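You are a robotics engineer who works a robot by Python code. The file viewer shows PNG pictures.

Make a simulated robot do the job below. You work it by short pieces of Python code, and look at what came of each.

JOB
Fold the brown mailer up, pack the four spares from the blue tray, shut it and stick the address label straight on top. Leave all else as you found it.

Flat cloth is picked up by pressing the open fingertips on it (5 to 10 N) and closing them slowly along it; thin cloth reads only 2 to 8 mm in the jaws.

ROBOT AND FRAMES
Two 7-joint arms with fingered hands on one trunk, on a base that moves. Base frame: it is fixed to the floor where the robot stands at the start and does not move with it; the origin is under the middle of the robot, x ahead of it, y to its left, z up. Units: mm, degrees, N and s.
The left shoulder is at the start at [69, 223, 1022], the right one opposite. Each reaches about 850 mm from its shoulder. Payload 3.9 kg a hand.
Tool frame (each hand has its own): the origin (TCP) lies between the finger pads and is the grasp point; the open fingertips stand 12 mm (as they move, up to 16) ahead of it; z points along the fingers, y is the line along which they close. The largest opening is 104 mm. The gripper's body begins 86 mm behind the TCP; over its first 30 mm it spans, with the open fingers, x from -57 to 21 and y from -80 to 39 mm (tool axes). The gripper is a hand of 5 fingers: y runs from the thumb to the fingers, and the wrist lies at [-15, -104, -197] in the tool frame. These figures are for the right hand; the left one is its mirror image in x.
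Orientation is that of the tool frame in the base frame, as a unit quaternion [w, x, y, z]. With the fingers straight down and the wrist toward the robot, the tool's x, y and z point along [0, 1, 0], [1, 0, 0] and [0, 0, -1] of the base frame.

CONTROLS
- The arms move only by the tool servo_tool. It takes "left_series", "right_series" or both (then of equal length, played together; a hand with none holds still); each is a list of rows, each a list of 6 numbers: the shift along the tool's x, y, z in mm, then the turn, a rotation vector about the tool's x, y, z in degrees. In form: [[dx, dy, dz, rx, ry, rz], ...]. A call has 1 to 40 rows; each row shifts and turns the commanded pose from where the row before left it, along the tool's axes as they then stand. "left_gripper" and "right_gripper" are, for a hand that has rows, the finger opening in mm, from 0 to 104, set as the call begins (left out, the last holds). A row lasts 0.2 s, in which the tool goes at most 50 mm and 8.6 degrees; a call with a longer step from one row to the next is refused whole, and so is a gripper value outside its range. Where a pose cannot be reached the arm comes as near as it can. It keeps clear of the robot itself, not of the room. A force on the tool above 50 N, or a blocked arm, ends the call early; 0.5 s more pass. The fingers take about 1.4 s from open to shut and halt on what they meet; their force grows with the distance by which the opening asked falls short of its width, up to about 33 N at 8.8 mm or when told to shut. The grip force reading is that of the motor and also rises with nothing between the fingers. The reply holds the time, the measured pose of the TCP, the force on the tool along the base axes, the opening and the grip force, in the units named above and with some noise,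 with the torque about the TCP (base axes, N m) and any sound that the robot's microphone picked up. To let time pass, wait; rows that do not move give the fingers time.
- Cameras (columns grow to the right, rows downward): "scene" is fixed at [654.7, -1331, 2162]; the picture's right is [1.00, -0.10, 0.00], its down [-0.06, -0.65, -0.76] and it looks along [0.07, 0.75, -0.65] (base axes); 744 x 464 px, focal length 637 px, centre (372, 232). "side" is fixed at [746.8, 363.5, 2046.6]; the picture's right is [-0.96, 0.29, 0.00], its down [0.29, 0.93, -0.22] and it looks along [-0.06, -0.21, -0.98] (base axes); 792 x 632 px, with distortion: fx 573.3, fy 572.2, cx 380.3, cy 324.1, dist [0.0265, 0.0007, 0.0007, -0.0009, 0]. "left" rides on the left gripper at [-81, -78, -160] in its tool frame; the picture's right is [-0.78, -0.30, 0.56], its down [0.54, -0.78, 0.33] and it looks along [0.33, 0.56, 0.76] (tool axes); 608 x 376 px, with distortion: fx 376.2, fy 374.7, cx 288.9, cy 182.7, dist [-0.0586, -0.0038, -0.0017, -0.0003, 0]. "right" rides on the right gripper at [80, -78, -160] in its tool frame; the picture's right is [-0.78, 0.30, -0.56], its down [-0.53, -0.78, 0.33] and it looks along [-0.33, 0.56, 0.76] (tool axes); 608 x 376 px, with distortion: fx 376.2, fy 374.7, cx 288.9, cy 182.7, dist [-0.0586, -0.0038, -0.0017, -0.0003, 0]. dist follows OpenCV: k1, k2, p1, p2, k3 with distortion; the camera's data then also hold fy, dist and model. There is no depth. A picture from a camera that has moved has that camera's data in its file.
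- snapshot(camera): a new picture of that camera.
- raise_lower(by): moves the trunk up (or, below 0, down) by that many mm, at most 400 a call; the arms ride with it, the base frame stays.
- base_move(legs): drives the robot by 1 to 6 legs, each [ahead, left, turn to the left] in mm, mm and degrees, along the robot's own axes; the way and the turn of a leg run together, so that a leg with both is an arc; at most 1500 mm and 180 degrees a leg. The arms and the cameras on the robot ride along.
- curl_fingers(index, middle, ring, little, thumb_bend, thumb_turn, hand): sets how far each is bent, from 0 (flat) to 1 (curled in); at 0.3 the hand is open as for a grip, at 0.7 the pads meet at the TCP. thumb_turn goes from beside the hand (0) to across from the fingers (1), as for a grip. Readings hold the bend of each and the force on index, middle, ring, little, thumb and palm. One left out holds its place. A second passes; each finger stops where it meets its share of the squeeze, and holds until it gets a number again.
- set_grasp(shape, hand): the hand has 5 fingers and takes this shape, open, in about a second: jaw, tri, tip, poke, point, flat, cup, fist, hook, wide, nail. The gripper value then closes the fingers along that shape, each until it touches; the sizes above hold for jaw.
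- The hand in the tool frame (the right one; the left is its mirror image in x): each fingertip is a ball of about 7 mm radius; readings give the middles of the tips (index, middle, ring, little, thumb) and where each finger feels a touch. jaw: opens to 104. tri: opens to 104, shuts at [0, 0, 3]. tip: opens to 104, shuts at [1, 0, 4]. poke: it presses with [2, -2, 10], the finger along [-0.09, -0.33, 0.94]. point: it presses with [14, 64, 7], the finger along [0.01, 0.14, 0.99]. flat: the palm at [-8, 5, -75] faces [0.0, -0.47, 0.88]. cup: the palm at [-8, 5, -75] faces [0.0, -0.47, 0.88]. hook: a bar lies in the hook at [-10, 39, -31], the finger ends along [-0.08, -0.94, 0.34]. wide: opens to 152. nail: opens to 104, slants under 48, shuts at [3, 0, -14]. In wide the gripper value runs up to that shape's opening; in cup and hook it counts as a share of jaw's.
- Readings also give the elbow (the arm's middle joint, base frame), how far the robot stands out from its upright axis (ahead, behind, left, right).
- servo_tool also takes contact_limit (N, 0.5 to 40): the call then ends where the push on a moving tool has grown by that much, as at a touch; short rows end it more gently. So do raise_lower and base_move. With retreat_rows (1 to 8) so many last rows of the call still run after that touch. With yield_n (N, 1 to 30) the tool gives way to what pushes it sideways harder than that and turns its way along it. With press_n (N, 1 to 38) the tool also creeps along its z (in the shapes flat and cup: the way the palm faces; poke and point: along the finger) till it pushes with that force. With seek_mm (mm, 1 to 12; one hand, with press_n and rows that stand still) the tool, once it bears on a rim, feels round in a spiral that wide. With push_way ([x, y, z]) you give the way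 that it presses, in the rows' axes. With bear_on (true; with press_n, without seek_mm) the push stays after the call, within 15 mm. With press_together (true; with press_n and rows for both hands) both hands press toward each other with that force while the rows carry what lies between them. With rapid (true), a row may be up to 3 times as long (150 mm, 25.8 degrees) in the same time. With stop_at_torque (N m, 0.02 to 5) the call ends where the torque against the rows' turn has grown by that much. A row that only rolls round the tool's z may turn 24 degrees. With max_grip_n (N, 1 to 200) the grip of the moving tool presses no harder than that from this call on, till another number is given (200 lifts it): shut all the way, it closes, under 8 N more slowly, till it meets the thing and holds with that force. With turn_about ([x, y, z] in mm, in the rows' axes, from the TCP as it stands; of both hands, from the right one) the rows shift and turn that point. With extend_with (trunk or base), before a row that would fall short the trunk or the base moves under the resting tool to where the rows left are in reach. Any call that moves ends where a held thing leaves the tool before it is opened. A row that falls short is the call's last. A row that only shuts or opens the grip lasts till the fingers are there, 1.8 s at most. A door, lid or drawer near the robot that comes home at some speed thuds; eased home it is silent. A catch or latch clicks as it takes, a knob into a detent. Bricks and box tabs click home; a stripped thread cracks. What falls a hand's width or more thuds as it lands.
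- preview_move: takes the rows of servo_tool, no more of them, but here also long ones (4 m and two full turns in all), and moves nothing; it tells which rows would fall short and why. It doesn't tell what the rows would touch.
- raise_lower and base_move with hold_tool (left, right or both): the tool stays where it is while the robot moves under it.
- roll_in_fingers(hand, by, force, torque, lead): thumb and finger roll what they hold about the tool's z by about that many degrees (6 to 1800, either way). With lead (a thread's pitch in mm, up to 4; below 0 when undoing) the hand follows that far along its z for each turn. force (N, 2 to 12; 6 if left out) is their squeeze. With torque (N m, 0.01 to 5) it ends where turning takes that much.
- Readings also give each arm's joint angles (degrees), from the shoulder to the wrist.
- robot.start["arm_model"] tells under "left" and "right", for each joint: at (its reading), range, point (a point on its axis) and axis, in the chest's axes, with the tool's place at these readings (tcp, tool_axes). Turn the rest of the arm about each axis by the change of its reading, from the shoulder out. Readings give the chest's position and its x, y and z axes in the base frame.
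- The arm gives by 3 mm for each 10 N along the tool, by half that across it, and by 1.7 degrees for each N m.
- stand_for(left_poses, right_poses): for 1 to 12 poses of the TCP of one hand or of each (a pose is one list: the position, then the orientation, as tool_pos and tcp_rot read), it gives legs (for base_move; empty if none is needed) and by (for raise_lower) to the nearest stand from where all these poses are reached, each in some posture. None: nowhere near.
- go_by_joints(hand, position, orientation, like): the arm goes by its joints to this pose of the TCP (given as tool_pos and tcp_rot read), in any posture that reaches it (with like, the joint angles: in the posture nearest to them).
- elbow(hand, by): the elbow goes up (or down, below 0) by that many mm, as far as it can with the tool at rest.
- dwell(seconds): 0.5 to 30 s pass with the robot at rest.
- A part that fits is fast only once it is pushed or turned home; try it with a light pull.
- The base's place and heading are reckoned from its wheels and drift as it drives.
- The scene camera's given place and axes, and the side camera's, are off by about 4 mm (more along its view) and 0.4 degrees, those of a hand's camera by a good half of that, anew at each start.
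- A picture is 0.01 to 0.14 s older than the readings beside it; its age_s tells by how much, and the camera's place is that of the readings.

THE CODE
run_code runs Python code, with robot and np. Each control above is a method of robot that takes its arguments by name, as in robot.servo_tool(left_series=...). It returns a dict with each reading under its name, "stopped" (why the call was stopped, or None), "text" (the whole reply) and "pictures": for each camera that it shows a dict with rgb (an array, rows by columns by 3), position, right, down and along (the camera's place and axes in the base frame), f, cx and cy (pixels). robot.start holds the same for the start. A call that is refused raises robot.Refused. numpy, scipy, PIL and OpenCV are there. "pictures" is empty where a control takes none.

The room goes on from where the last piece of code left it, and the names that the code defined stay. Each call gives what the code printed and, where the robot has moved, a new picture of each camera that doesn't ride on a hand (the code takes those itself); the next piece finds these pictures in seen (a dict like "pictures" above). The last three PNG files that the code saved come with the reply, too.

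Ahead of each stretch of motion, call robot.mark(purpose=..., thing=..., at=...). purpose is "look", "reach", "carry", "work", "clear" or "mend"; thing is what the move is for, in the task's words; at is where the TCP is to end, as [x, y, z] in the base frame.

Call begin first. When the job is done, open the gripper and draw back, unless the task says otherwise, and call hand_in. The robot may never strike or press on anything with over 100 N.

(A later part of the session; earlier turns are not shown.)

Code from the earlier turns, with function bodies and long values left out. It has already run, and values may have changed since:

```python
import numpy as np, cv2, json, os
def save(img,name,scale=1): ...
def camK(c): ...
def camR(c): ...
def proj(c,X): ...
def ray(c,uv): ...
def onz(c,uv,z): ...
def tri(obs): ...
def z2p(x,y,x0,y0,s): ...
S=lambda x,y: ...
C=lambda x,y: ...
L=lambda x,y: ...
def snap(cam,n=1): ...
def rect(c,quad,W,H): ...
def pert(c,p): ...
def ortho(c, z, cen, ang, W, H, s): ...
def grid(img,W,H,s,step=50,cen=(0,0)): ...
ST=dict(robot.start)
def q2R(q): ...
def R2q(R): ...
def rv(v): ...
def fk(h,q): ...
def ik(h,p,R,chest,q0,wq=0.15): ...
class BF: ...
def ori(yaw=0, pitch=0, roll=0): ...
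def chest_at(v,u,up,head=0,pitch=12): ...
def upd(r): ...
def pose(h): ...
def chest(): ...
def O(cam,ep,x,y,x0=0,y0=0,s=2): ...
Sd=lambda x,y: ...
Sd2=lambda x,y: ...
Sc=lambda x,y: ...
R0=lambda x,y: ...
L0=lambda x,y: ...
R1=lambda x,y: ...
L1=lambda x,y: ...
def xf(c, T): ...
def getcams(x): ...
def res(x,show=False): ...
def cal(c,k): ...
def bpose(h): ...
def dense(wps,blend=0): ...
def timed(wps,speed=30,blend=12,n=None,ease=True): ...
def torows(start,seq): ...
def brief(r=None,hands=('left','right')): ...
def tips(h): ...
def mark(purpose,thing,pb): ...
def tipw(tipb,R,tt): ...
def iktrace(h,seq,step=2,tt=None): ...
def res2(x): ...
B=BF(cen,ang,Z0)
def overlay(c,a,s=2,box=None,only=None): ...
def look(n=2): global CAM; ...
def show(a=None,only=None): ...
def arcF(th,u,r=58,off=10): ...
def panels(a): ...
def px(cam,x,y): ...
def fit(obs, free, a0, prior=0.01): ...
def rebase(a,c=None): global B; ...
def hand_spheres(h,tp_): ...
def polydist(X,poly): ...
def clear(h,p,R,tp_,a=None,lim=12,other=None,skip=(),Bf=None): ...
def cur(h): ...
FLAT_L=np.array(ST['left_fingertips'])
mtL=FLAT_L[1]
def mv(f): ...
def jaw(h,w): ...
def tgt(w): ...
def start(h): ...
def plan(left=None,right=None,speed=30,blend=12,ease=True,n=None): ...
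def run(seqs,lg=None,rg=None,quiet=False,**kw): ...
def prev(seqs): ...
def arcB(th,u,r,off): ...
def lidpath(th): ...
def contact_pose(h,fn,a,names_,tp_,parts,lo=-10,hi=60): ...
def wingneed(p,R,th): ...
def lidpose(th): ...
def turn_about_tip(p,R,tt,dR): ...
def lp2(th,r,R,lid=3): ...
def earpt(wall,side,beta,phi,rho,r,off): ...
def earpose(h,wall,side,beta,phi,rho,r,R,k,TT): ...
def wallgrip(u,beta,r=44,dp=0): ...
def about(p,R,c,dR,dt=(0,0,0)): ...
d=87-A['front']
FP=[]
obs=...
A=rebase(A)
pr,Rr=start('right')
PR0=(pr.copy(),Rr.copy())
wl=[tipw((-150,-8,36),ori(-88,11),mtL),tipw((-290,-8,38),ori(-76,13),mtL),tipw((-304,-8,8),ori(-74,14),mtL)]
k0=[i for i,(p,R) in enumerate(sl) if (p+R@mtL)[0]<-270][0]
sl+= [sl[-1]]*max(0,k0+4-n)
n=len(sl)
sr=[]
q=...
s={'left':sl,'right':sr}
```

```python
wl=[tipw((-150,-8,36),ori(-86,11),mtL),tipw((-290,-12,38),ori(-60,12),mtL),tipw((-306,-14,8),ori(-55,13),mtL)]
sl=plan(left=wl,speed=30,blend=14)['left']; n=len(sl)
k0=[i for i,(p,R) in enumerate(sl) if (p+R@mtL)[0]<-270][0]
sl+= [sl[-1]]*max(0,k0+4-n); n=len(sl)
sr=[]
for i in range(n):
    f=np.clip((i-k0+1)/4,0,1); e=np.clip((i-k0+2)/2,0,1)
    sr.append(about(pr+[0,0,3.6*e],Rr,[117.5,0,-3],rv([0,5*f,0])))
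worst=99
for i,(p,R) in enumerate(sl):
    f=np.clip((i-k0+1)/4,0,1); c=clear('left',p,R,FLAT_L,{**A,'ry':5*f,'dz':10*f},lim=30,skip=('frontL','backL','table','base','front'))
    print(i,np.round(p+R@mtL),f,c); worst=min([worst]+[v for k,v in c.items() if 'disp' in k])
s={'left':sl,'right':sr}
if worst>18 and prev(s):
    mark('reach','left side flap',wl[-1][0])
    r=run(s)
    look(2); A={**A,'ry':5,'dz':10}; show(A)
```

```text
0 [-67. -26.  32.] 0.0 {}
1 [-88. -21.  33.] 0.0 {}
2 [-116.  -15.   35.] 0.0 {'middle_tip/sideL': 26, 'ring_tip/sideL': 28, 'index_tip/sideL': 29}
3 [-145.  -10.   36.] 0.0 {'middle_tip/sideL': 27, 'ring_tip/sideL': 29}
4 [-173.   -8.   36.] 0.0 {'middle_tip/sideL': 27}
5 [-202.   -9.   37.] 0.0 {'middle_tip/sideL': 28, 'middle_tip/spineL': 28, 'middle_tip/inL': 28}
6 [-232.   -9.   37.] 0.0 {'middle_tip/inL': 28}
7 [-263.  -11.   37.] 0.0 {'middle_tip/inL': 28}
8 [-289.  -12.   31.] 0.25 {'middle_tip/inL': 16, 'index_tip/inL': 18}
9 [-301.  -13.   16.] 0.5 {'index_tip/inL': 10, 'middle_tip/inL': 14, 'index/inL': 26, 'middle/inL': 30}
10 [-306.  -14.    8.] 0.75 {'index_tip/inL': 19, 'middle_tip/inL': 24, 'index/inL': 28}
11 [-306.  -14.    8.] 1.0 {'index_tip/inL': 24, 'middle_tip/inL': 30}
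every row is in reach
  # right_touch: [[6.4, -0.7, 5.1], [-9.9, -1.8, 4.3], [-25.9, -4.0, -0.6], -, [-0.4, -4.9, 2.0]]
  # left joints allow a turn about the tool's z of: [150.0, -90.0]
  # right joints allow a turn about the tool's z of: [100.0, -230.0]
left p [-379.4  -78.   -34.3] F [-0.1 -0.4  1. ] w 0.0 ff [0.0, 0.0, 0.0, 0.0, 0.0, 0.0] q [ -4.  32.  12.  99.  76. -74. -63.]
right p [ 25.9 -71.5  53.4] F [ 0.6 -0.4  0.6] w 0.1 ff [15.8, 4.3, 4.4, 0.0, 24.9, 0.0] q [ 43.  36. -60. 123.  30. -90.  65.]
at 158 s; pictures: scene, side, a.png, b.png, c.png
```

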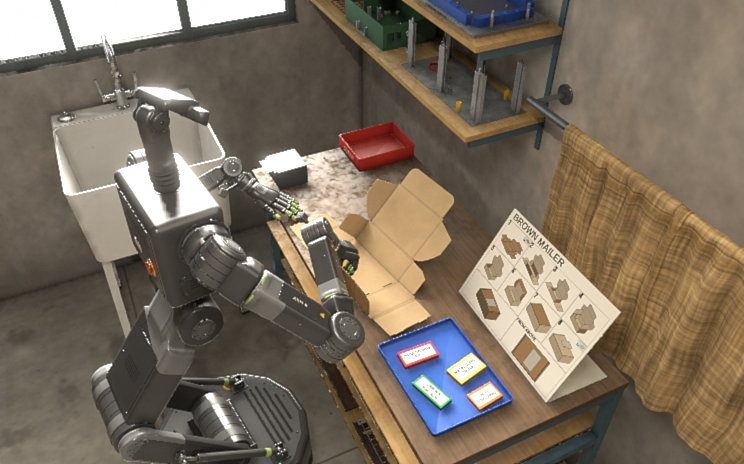

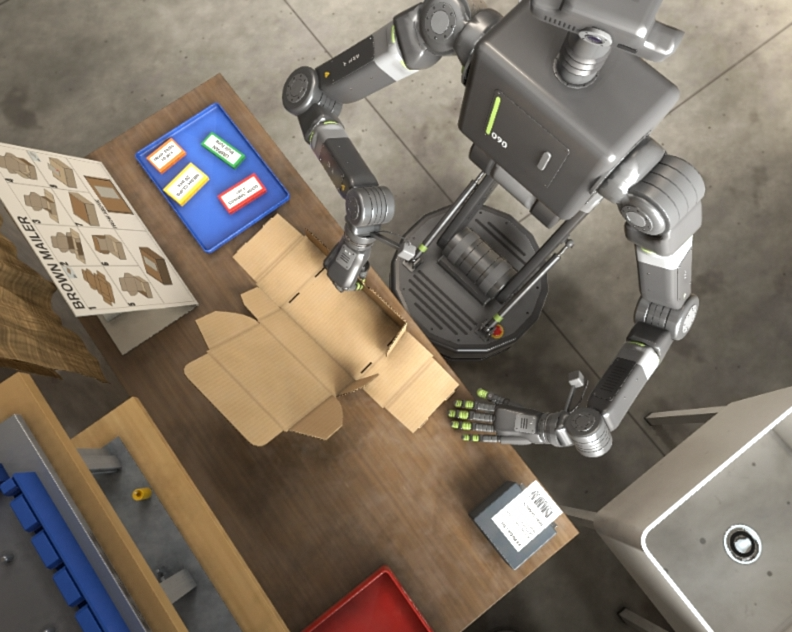

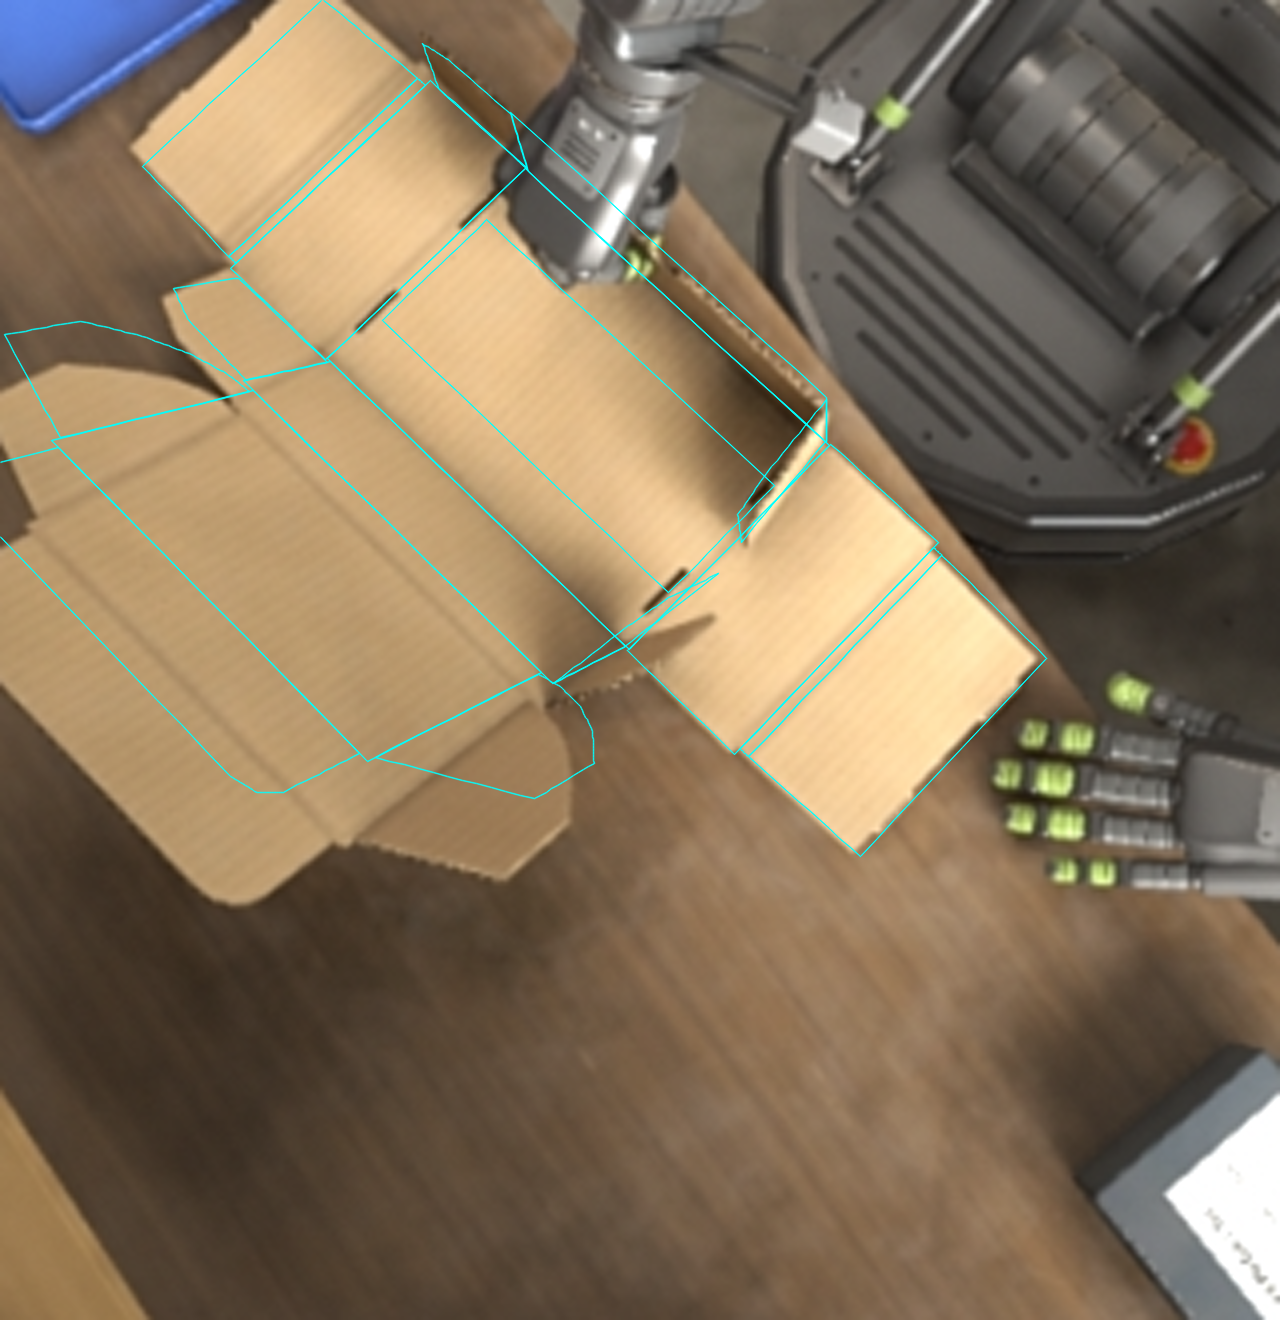

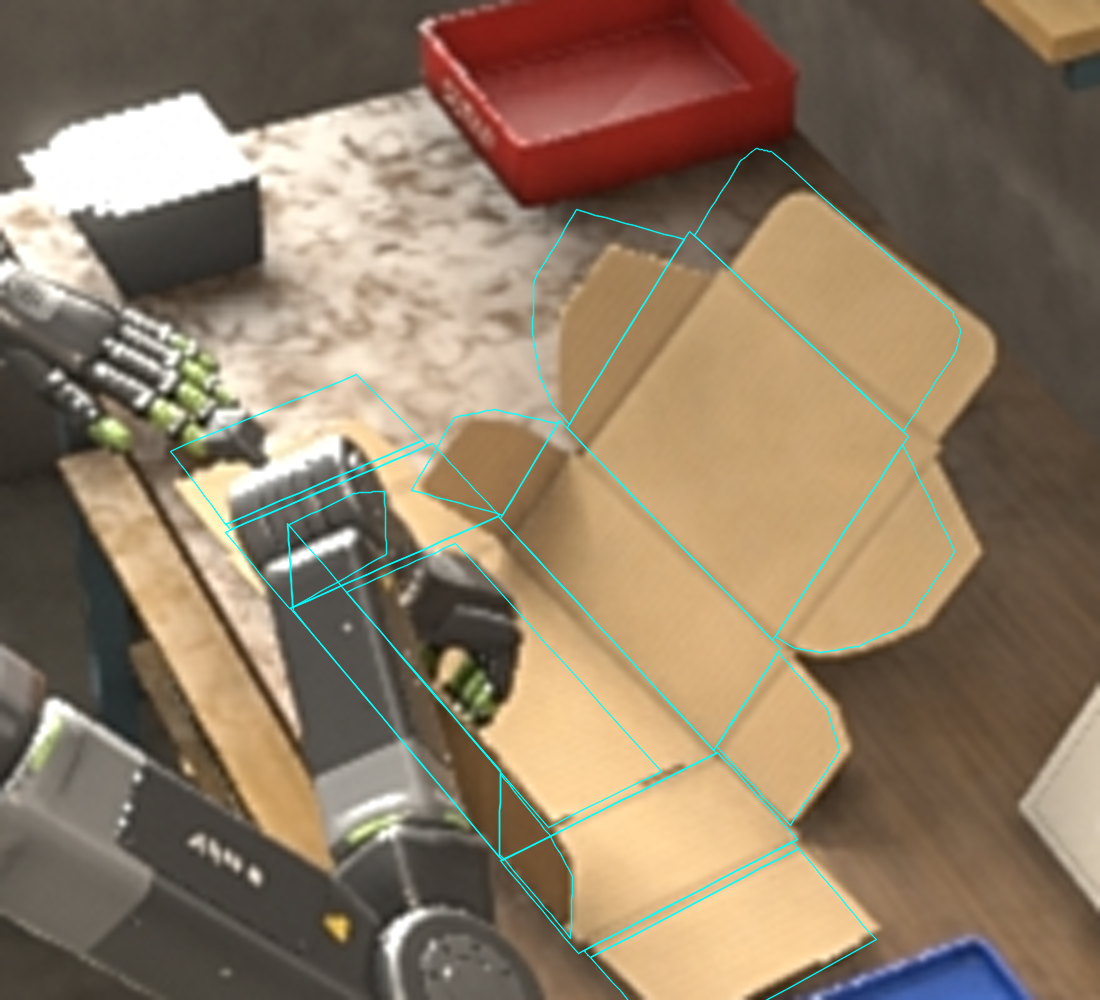

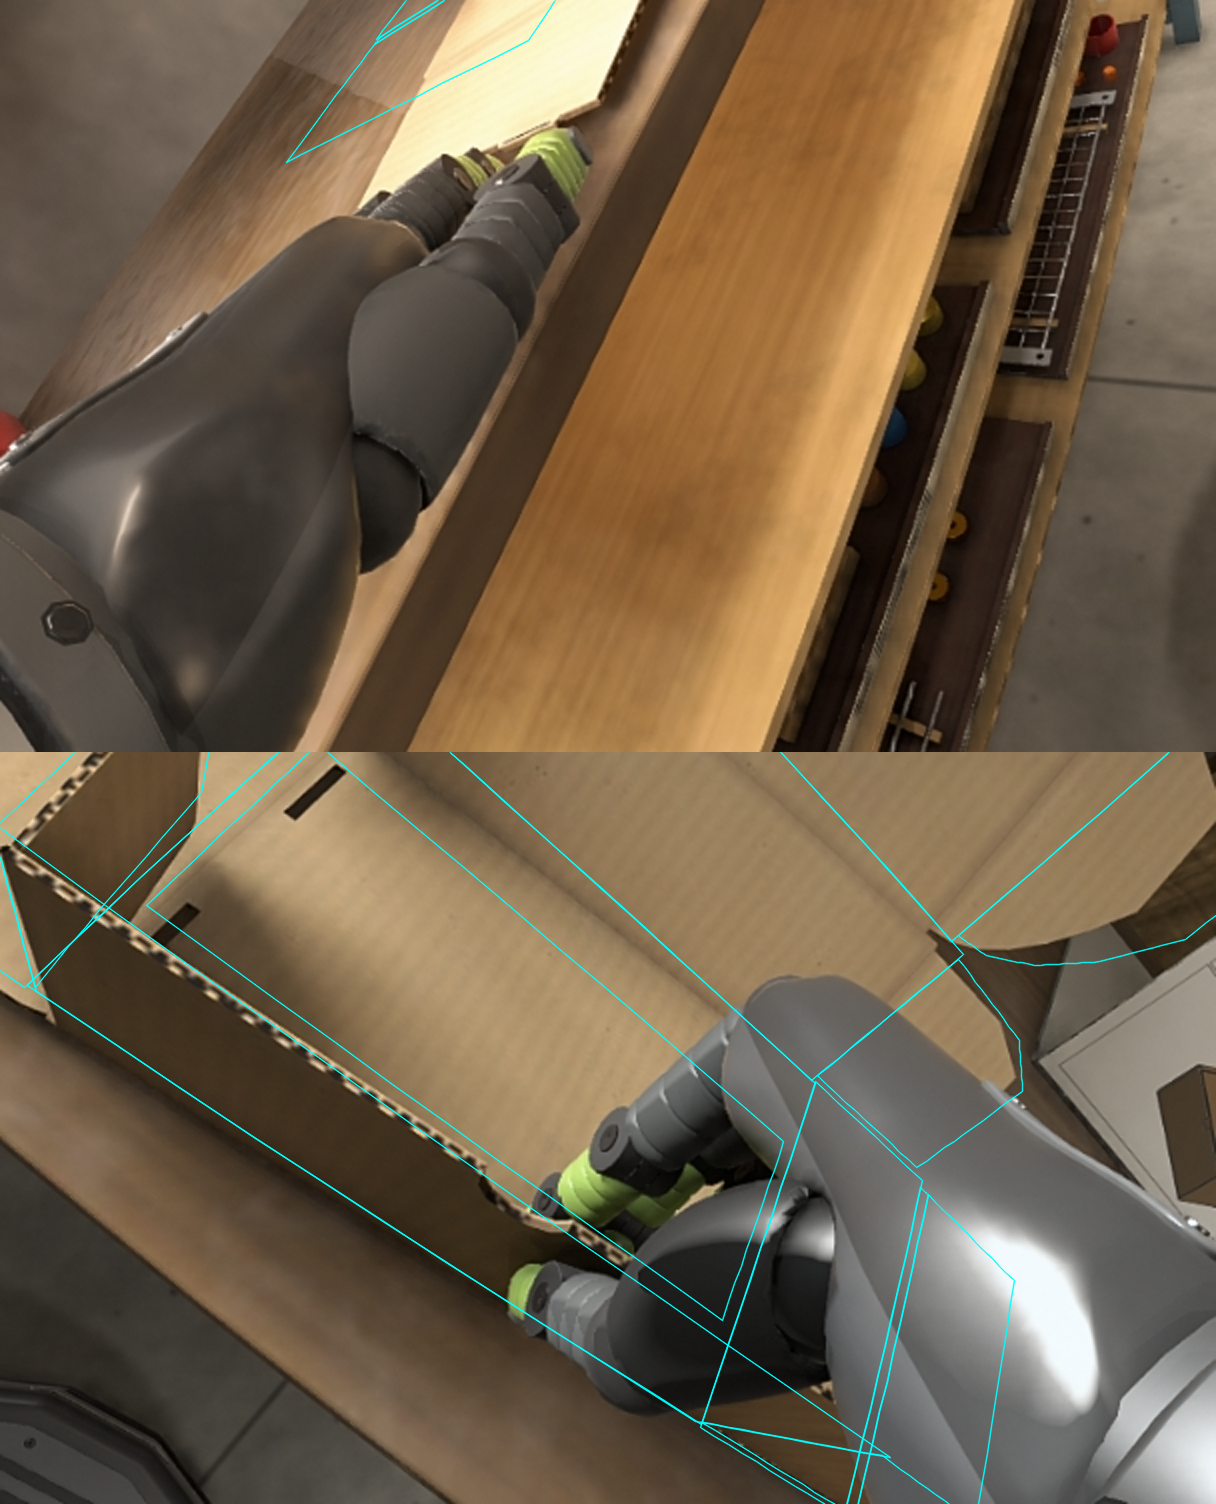

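```python
obs=[('side','inL',1,1037,657),('side','inL',2,858,852),('side','sideL',2,735,752),('side','sideL',1,935,548),('side','inR',2,131,149),('side','backR',2,162,298),('side','lid',2,27,527),('side','lid',3,347,846),('side','wingL',5,503,880),('side','wingL',4,569,820),('side','backL',1,714,617),('side','frontL',1,746,541),
('left','inL',1,598,100),('scene','inL',1,176,481),('scene','inR',2,875,925),('scene','backL',1,419,486),('scene','wingR',5,980,548),('scene','wingL',5,612,246),('right','front',3,8,852),('right','slots',3,315,792),('right','back',2,934,944),('scene','slots',2,661,774)]
A=fit(obs,['du','dv','dz','yaw','rx','ry','front','back','wingL','frontL','backL','sideL','sideR'],{**A,'back':46,'ry':3,'dz':6}); show(A)
print(panels(A)['inL'].round(1))
```

```text
{'front': 90.0, 'du': 3.7, 'dv': -1.5, 'yaw': 0.2, 'back': 45.8, 'lid': -1, 'frontL': 82.5, 'frontR': 0, 'rx': -1.9, 'dz': 1.3, 'wingL': 23.2, 'backL': 64.4, 'ry': 0.4, 'sideL': 0.7, 'sideR': 1.8}
res [0.2 0.6 0.6 1.7 0.3 1.  0.7 0.9 0.6 0.5 2.  1.4 0.5 1.3 1.3 0.6 1.5 0.3 0.1 1.  2.4 0.7]
[[-198.   -75.6    6.2]
 [-274.5  -72.8    7.5]
 [-275.    68.1    2.9]
 [-198.5   71.3    1.3]]
at 158 s; pictures: a.png, b.png, c.png
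```

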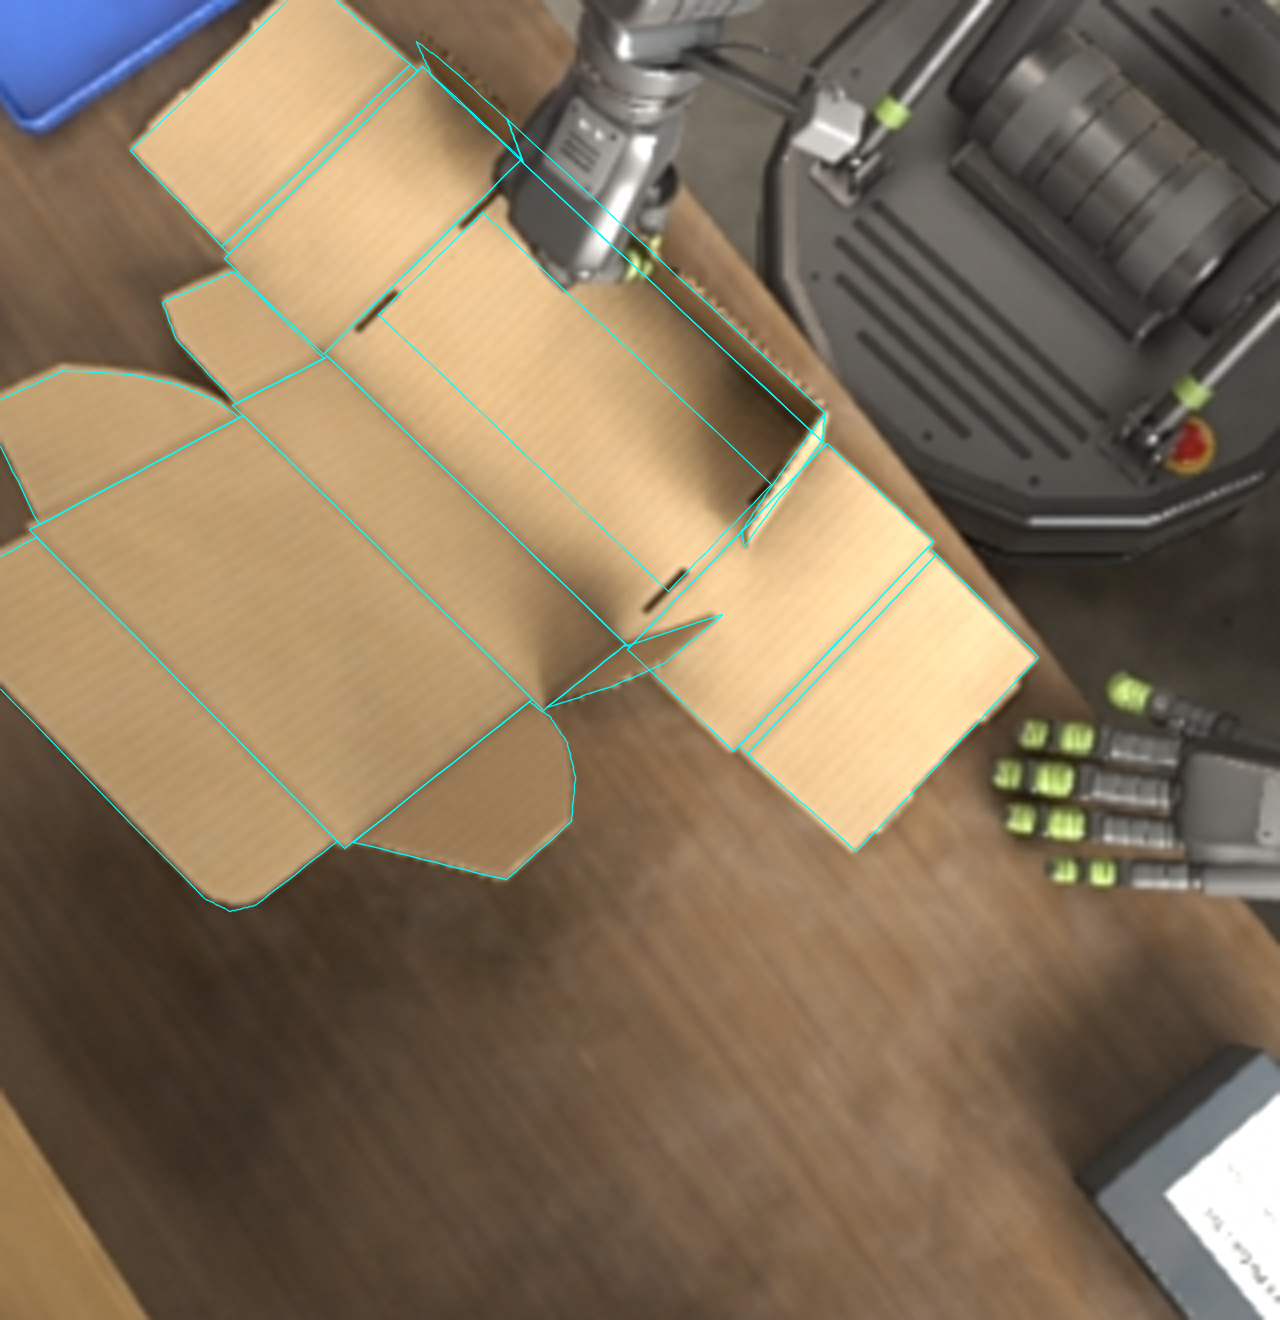

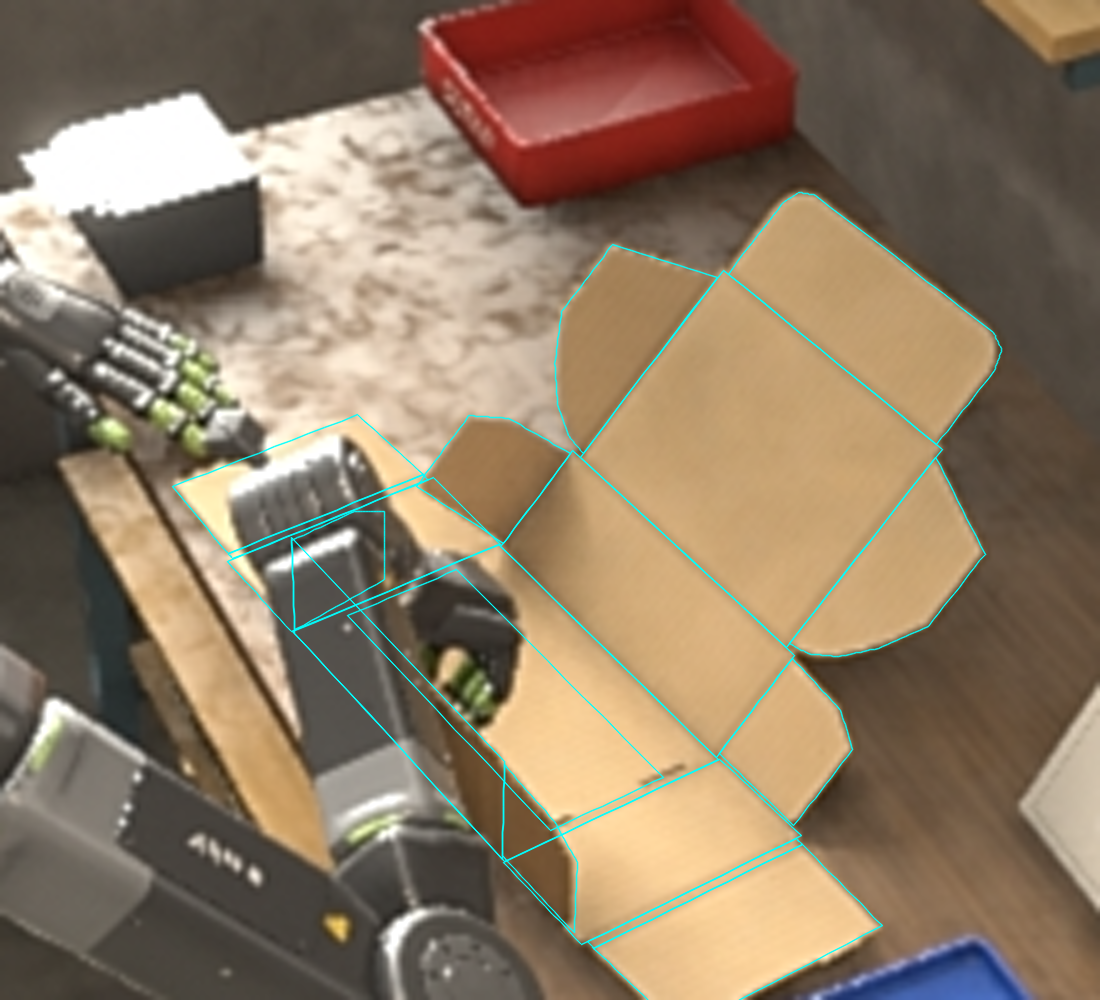

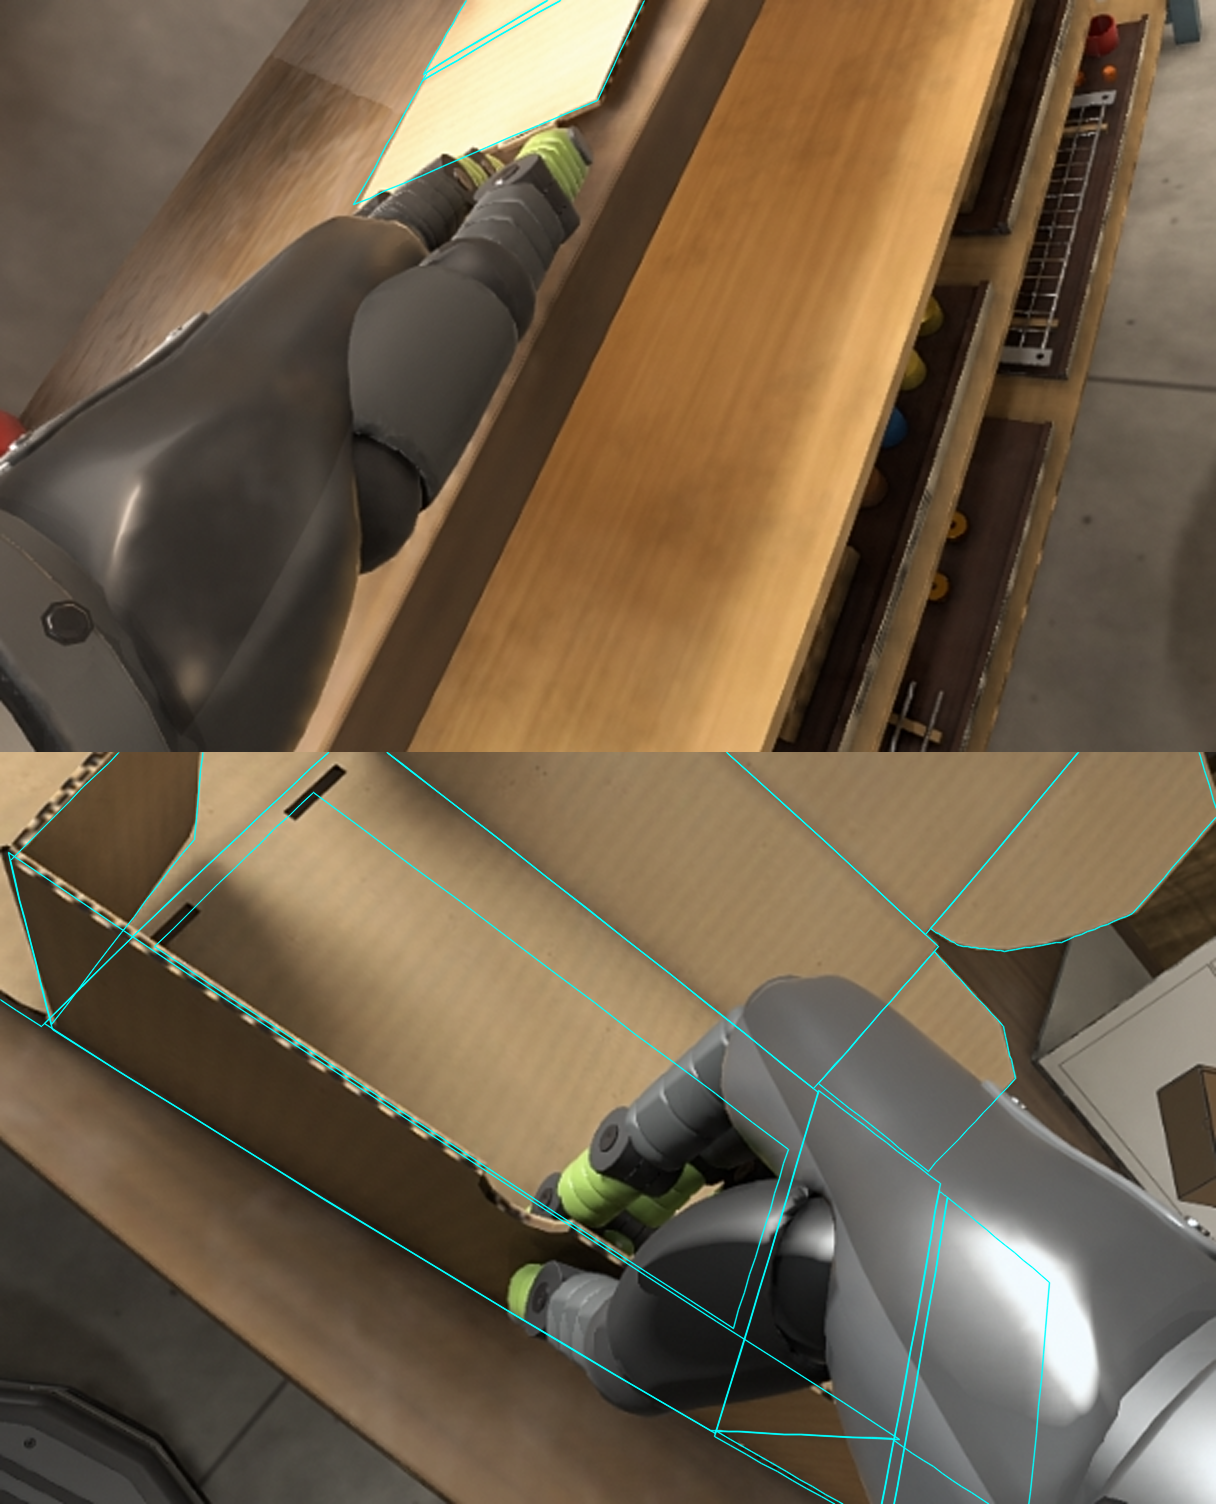

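```python
pr,Rr=start('right')
up=lambda f:about(*about(pr,Rr,[0,-77,5],rv([3*f,0,0])),[0,76.5,-3],rv([-5.8*f,0,0]))
wl=[tipw((-296,-26,6.3),ori(-57,14),mtL),tipw((-252,-24,6.3),ori(-62,15),mtL)]
a=timed([start('left'),wl[0]],n=3,ease=False)+[wl[0]]+timed(wl,n=4,ease=False)
sr=[up(min(1,(i+1)/3)) for i in range(len(a))]
A2={**A,'rx':-7.7,'dz':9,'front':87}
for p,R in a: print(np.round(p+R@mtL),clear('left',p,R,FLAT_L,A2,lim=14))
s={'left':a,'right':sr}
if prev(s):
    mark('reach','left side flap',wl[-1][0])
    r=run(s)
    look(2); show({**A2,'sideL':4})
```

```text
[-302.  -17.    8.] {'middle_tip/table': 3, 'ring_tip/table': 5, 'index_tip/table': 6, 'little_tip/table': 12, 'middle/table': 14}
[-299.  -21.    7.] {'middle_tip/table': 2, 'ring_tip/table': 5, 'index_tip/table': 6, 'little_tip/table': 11, 'index_tip/inL': 13, 'middle/table': 13}
[-296.  -26.    6.] {'middle_tip/table': 2, 'ring_tip/table': 4, 'index_tip/table': 5, 'little_tip/table': 10, 'index_tip/inL': 12, 'middle/table': 12}
[-296.  -26.    6.] {'middle_tip/table': 2, 'ring_tip/table': 4, 'index_tip/table': 5, 'little_tip/table': 10, 'index_tip/inL': 12, 'middle/table': 12}
[-285.  -25.    6.] {'middle_tip/table': 2, 'index_tip/inL': 3, 'ring_tip/table': 4, 'middle_tip/inL': 5, 'index_tip/table': 5, 'little_tip/table': 10}
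[-274.  -25.    6.] {'index_tip/inL': -2, 'middle_tip/inL': -1, 'middle_tip/table': 2, 'index/inL': 3, 'ring_tip/table': 4, 'middle/inL': 5}
[-263.  -24.    6.] {'index/inL': -7, 'index_tip/inL': -7, 'middle_tip/inL': -6, 'middle/inL': -5, 'ring_tip/inL': 0, 'middle_tip/table': 2}
[-252.  -24.    6.] {'index/inL': -10, 'middle/inL': -10, 'index_tip/inL': -9, 'middle_tip/inL': -9, 'ring_tip/inL': -6, 'ring/inL': 2}
every row is in reach
  # left_touch: [-, [9.7, 84.3, -52.5], -, -, -]
  # right_touch: [[5.7, -0.7, 5.6], [-9.4, -1.8, 4.8], [-26.9, -3.5, -0.7], -, [0.2, -3.6, 2.2]]
  # left joints allow a turn about the tool's z of: [150.0, -90.0]
  # right joints allow a turn about the tool's z of: [100.0, -230.0]
left p [-331.1  -80.4  -40.2] F [ 0.5  0.3 -1. ] w 0.0 ff [0.0, 0.4, 0.0, 0.0, 0.1, 0.0] q [ -2.  30.   7.  99.  78. -75. -67.]
right p [ 27.5 -70.5  67.9] F [ 0.3 -1.2 -0.1] w 0.1 ff [16.8, 4.8, 2.7, 0.1, 24.1, 0.1] q [ 46.  36. -59. 123.  35. -92.  65.]
at 160 s; pictures: scene, side, a.png, b.png, c.png
```

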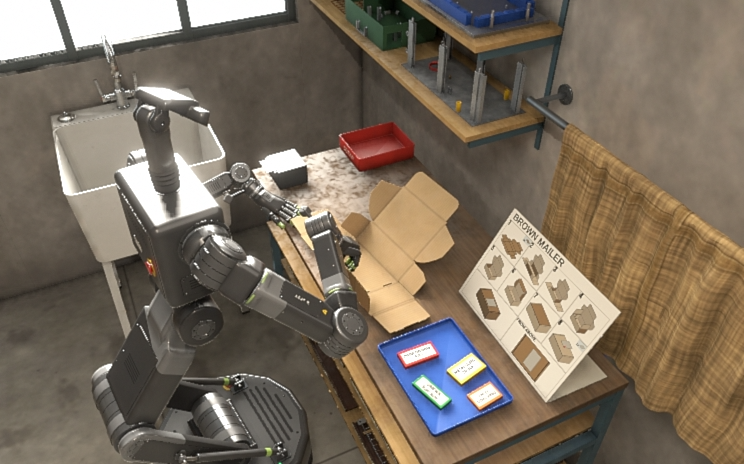

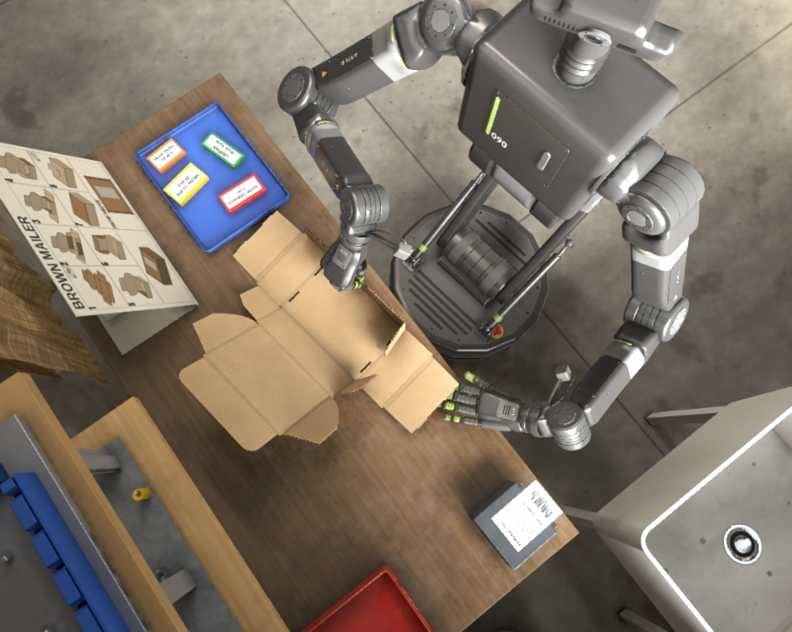

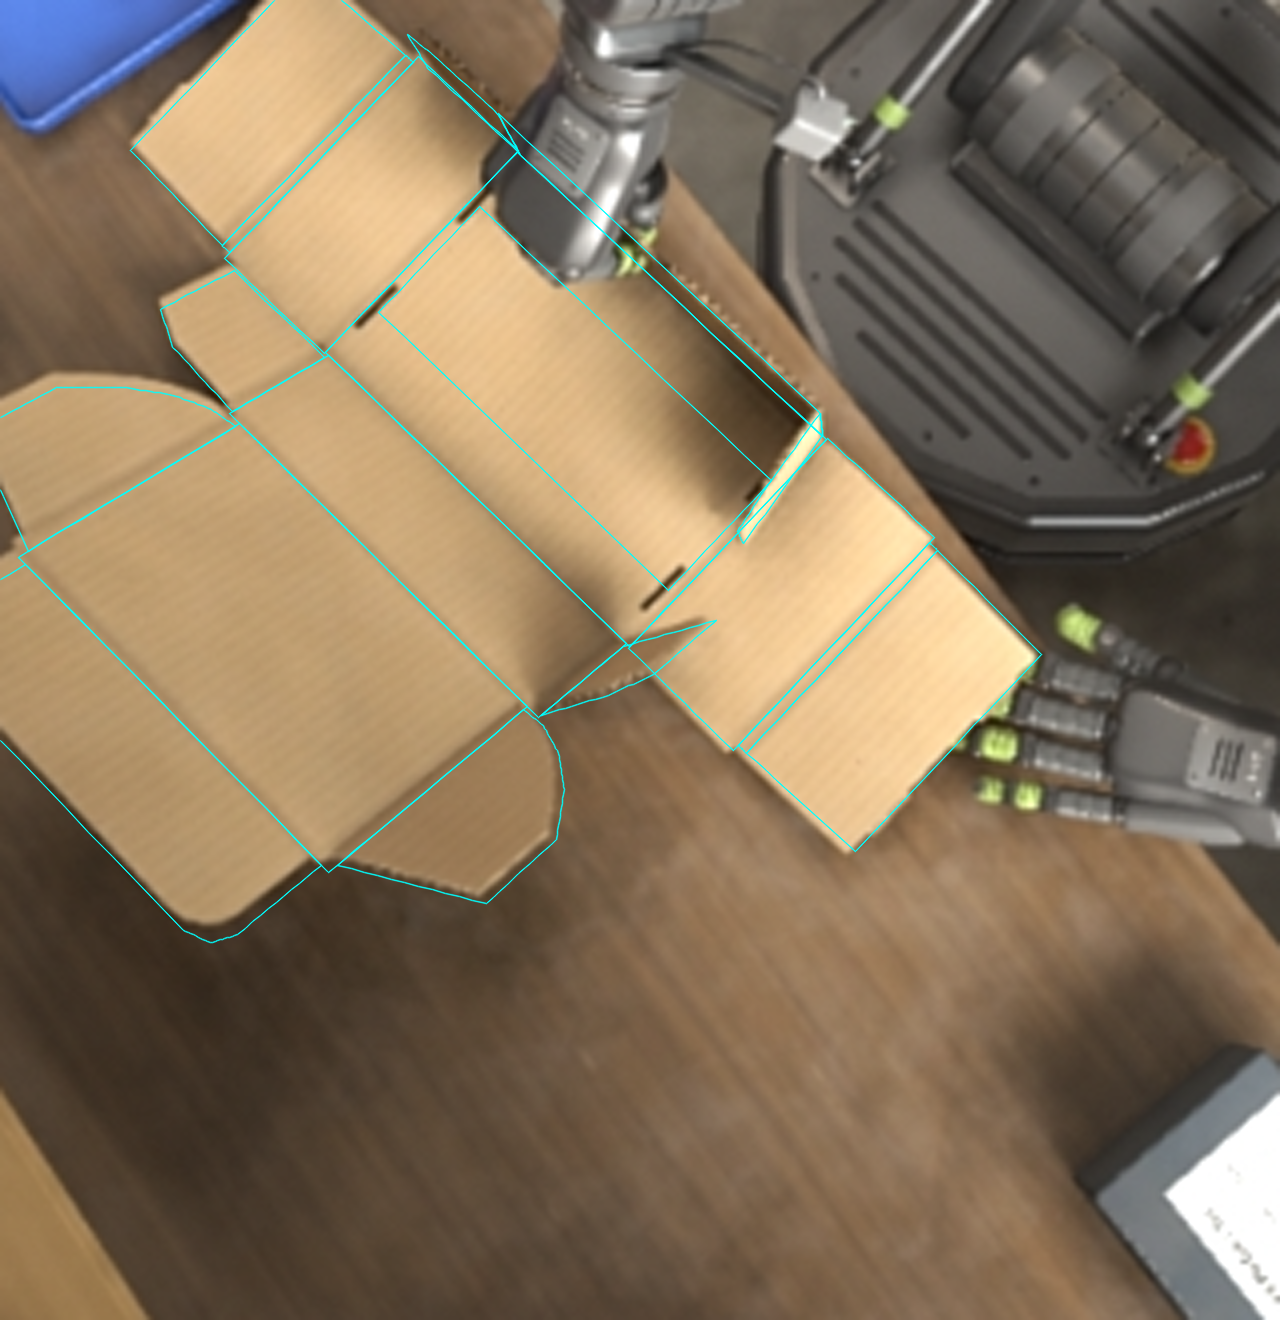

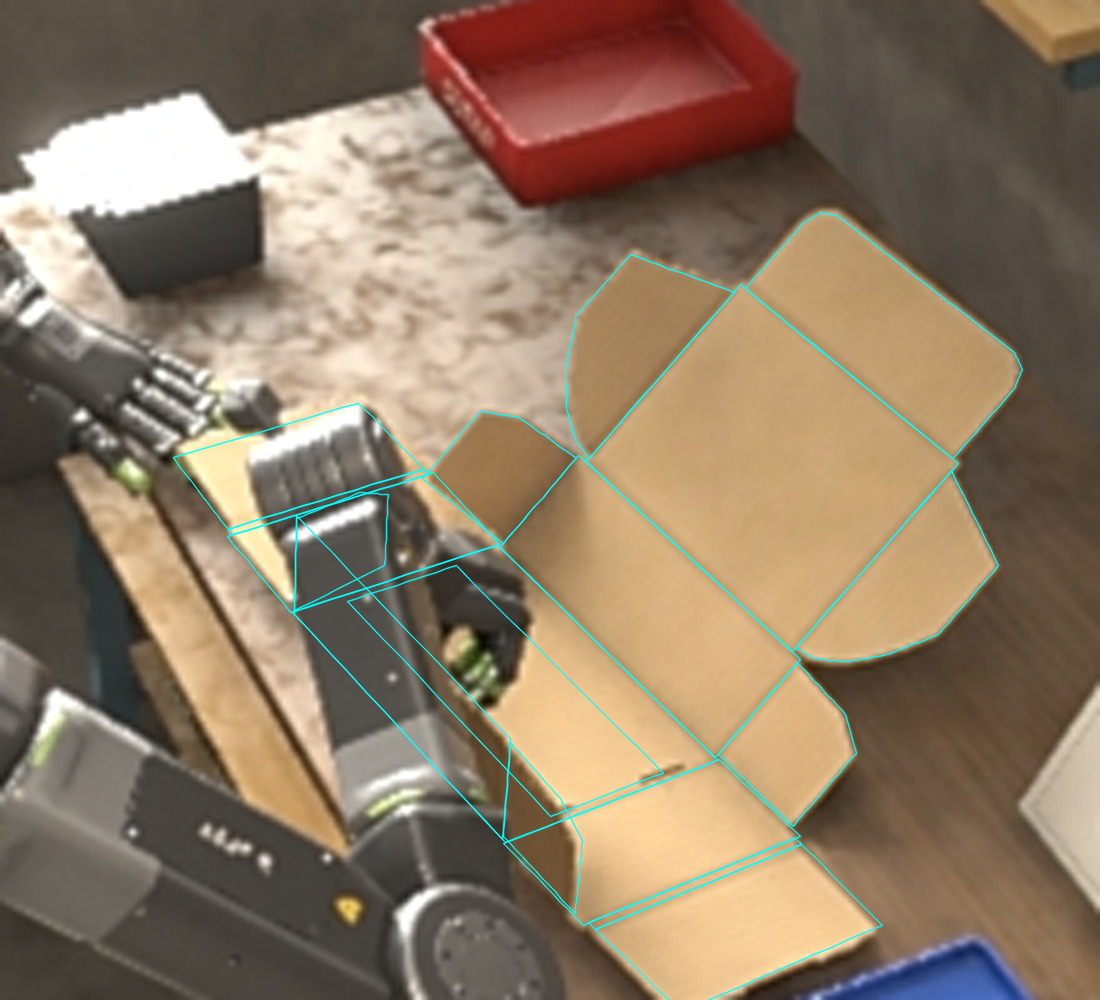

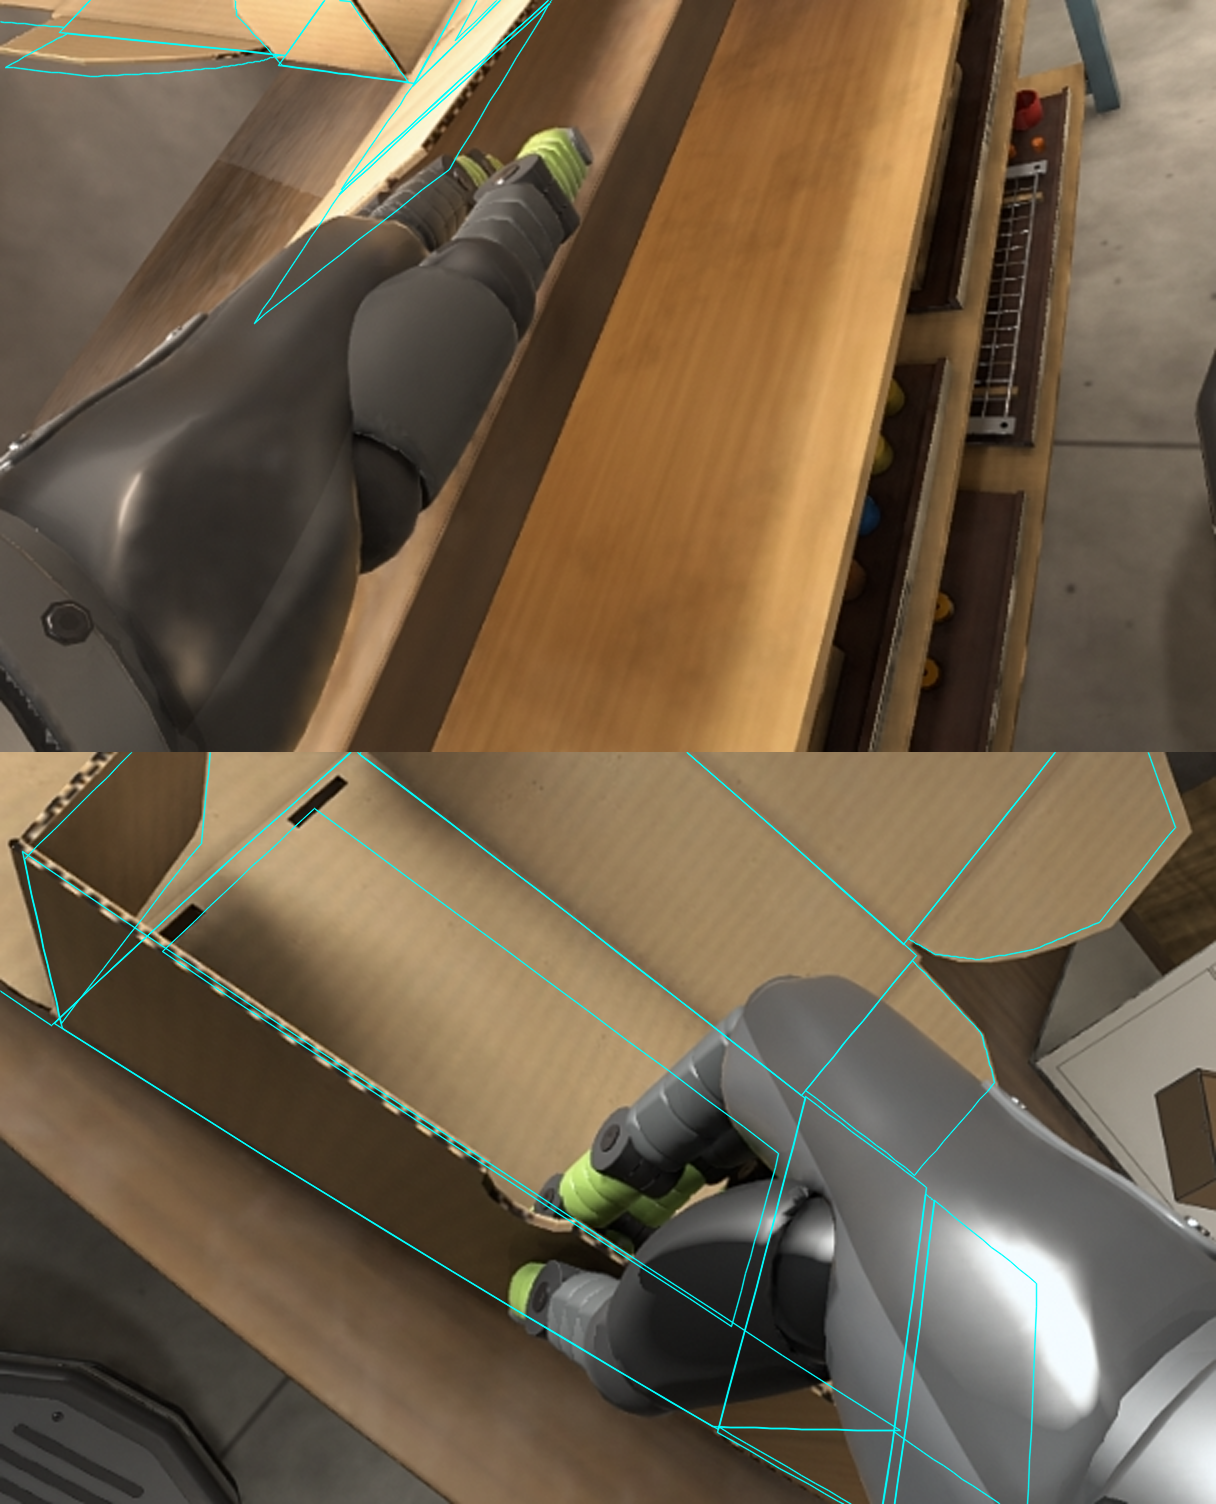

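```python
pd=PR0[0]+[4,-2,3.0]; Rd=rv([3,0,0])@PR0[1]
s=plan(right=[(pd,Rd)],n=4)
mark('clear','front wall',pd)
r=run(s)
A={**A,'rx':0,'dz':0,'ry':0,'sideR':0,'sideL':10,'front':76,'back':46}
wr=[(pd+[0,-3,55],ori(0,2)),((8,60,190),ori(4,4)),((-8,262,250),ori(6,3))]
s=plan(right=wr,speed=40,blend=25); s['right']=[start('right')]*2+s['right']
q=np.array(ST['right_joint angles'],float)
for p,R in s['right'][2::2]+[s['right'][-1],(np.array([-8,262,200.]),ori(6,3)),(np.array([-8,262,200.]),ori(6,-5)),(np.array([-10,80,262.]),ori(0,-5))]:
    q,e,ea,pp=ik('right',B.w(p),B.R@R,chest(),q)
    print(np.round(p),np.round(q),round(e),clear('right',p,R,jaw('right',60),A,lim=15))
ok=prev(s)
```

```text
# left_touch: [[-12.8, 77.8, -53.0], [11.1, 102.3, -10.1], -, -, -]
  # right_touch: [[5.7, 0.7, 5.2], [-11.0, -1.8, 4.0], [-25.4, -2.7, -1.1], -, [0.5, -4.2, 2.8]]
  # right joints allow a turn about the tool's z of: [30.0, -240.0]
right p [ 26.2 -75.7  45.2] F [-0.5  0.8  1.6] w 0.1 ff [19.4, 4.2, 2.0, 0.0, 25.0, 0.0] q [ 44.  34. -65. 124.  23. -93.  67.]
[ 26. -75.  57.] [ 58.  38. -79. 126.  28. -90.  79.] 0 {'thumb_tip/front': 9, 'thumb/front': 10}
[ 23. -54. 112.] [ 75.  37. -88. 127.  35. -90.  88.] 0 {}
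[ 15.   8. 155.] [ 85.  35. -90. 117.  44. -82.  82.] 0 {}
[  7.  74. 193.] [ 90.  31. -88. 102.  51. -76.  71.] 0 {}
[  1. 148. 216.] [ 91.  23. -85.  83.  55. -71.  58.] 0 {}
[ -5. 221. 238.] [ 91.  12. -80.  56.  60. -67.  41.] 0 {}
[ -8. 262. 250.] [ 93.   1. -76.  32.  62. -62.  26.] 0 {}
[ -8. 262. 250.] [ 93.   1. -75.  32.  61. -63.  26.] 0 {}
[ -8. 262. 200.] [ 88.   2. -75.  34.  58. -59.  28.] 0 {'index_tip/tuck': 7, 'little_tip/tuck': 9, 'index/tuck': 10, 'ring_tip/tuck': 11, 'middle_tip/tuck': 12}
[ -8. 262. 200.] [ 92. -10. -69.   8.  62. -60.  12.] 5 {'index_tip/tuck': 9, 'little_tip/tuck': 10, 'index/tuck': 10, 'ring_tip/tuck': 14, 'middle_tip/tuck': 14}
[-10.  80. 262.] [102. -18. -67.   2.  61. -95.  18.] 59 {}
every row is in reach
at 161 s; pictures: scene, side
```

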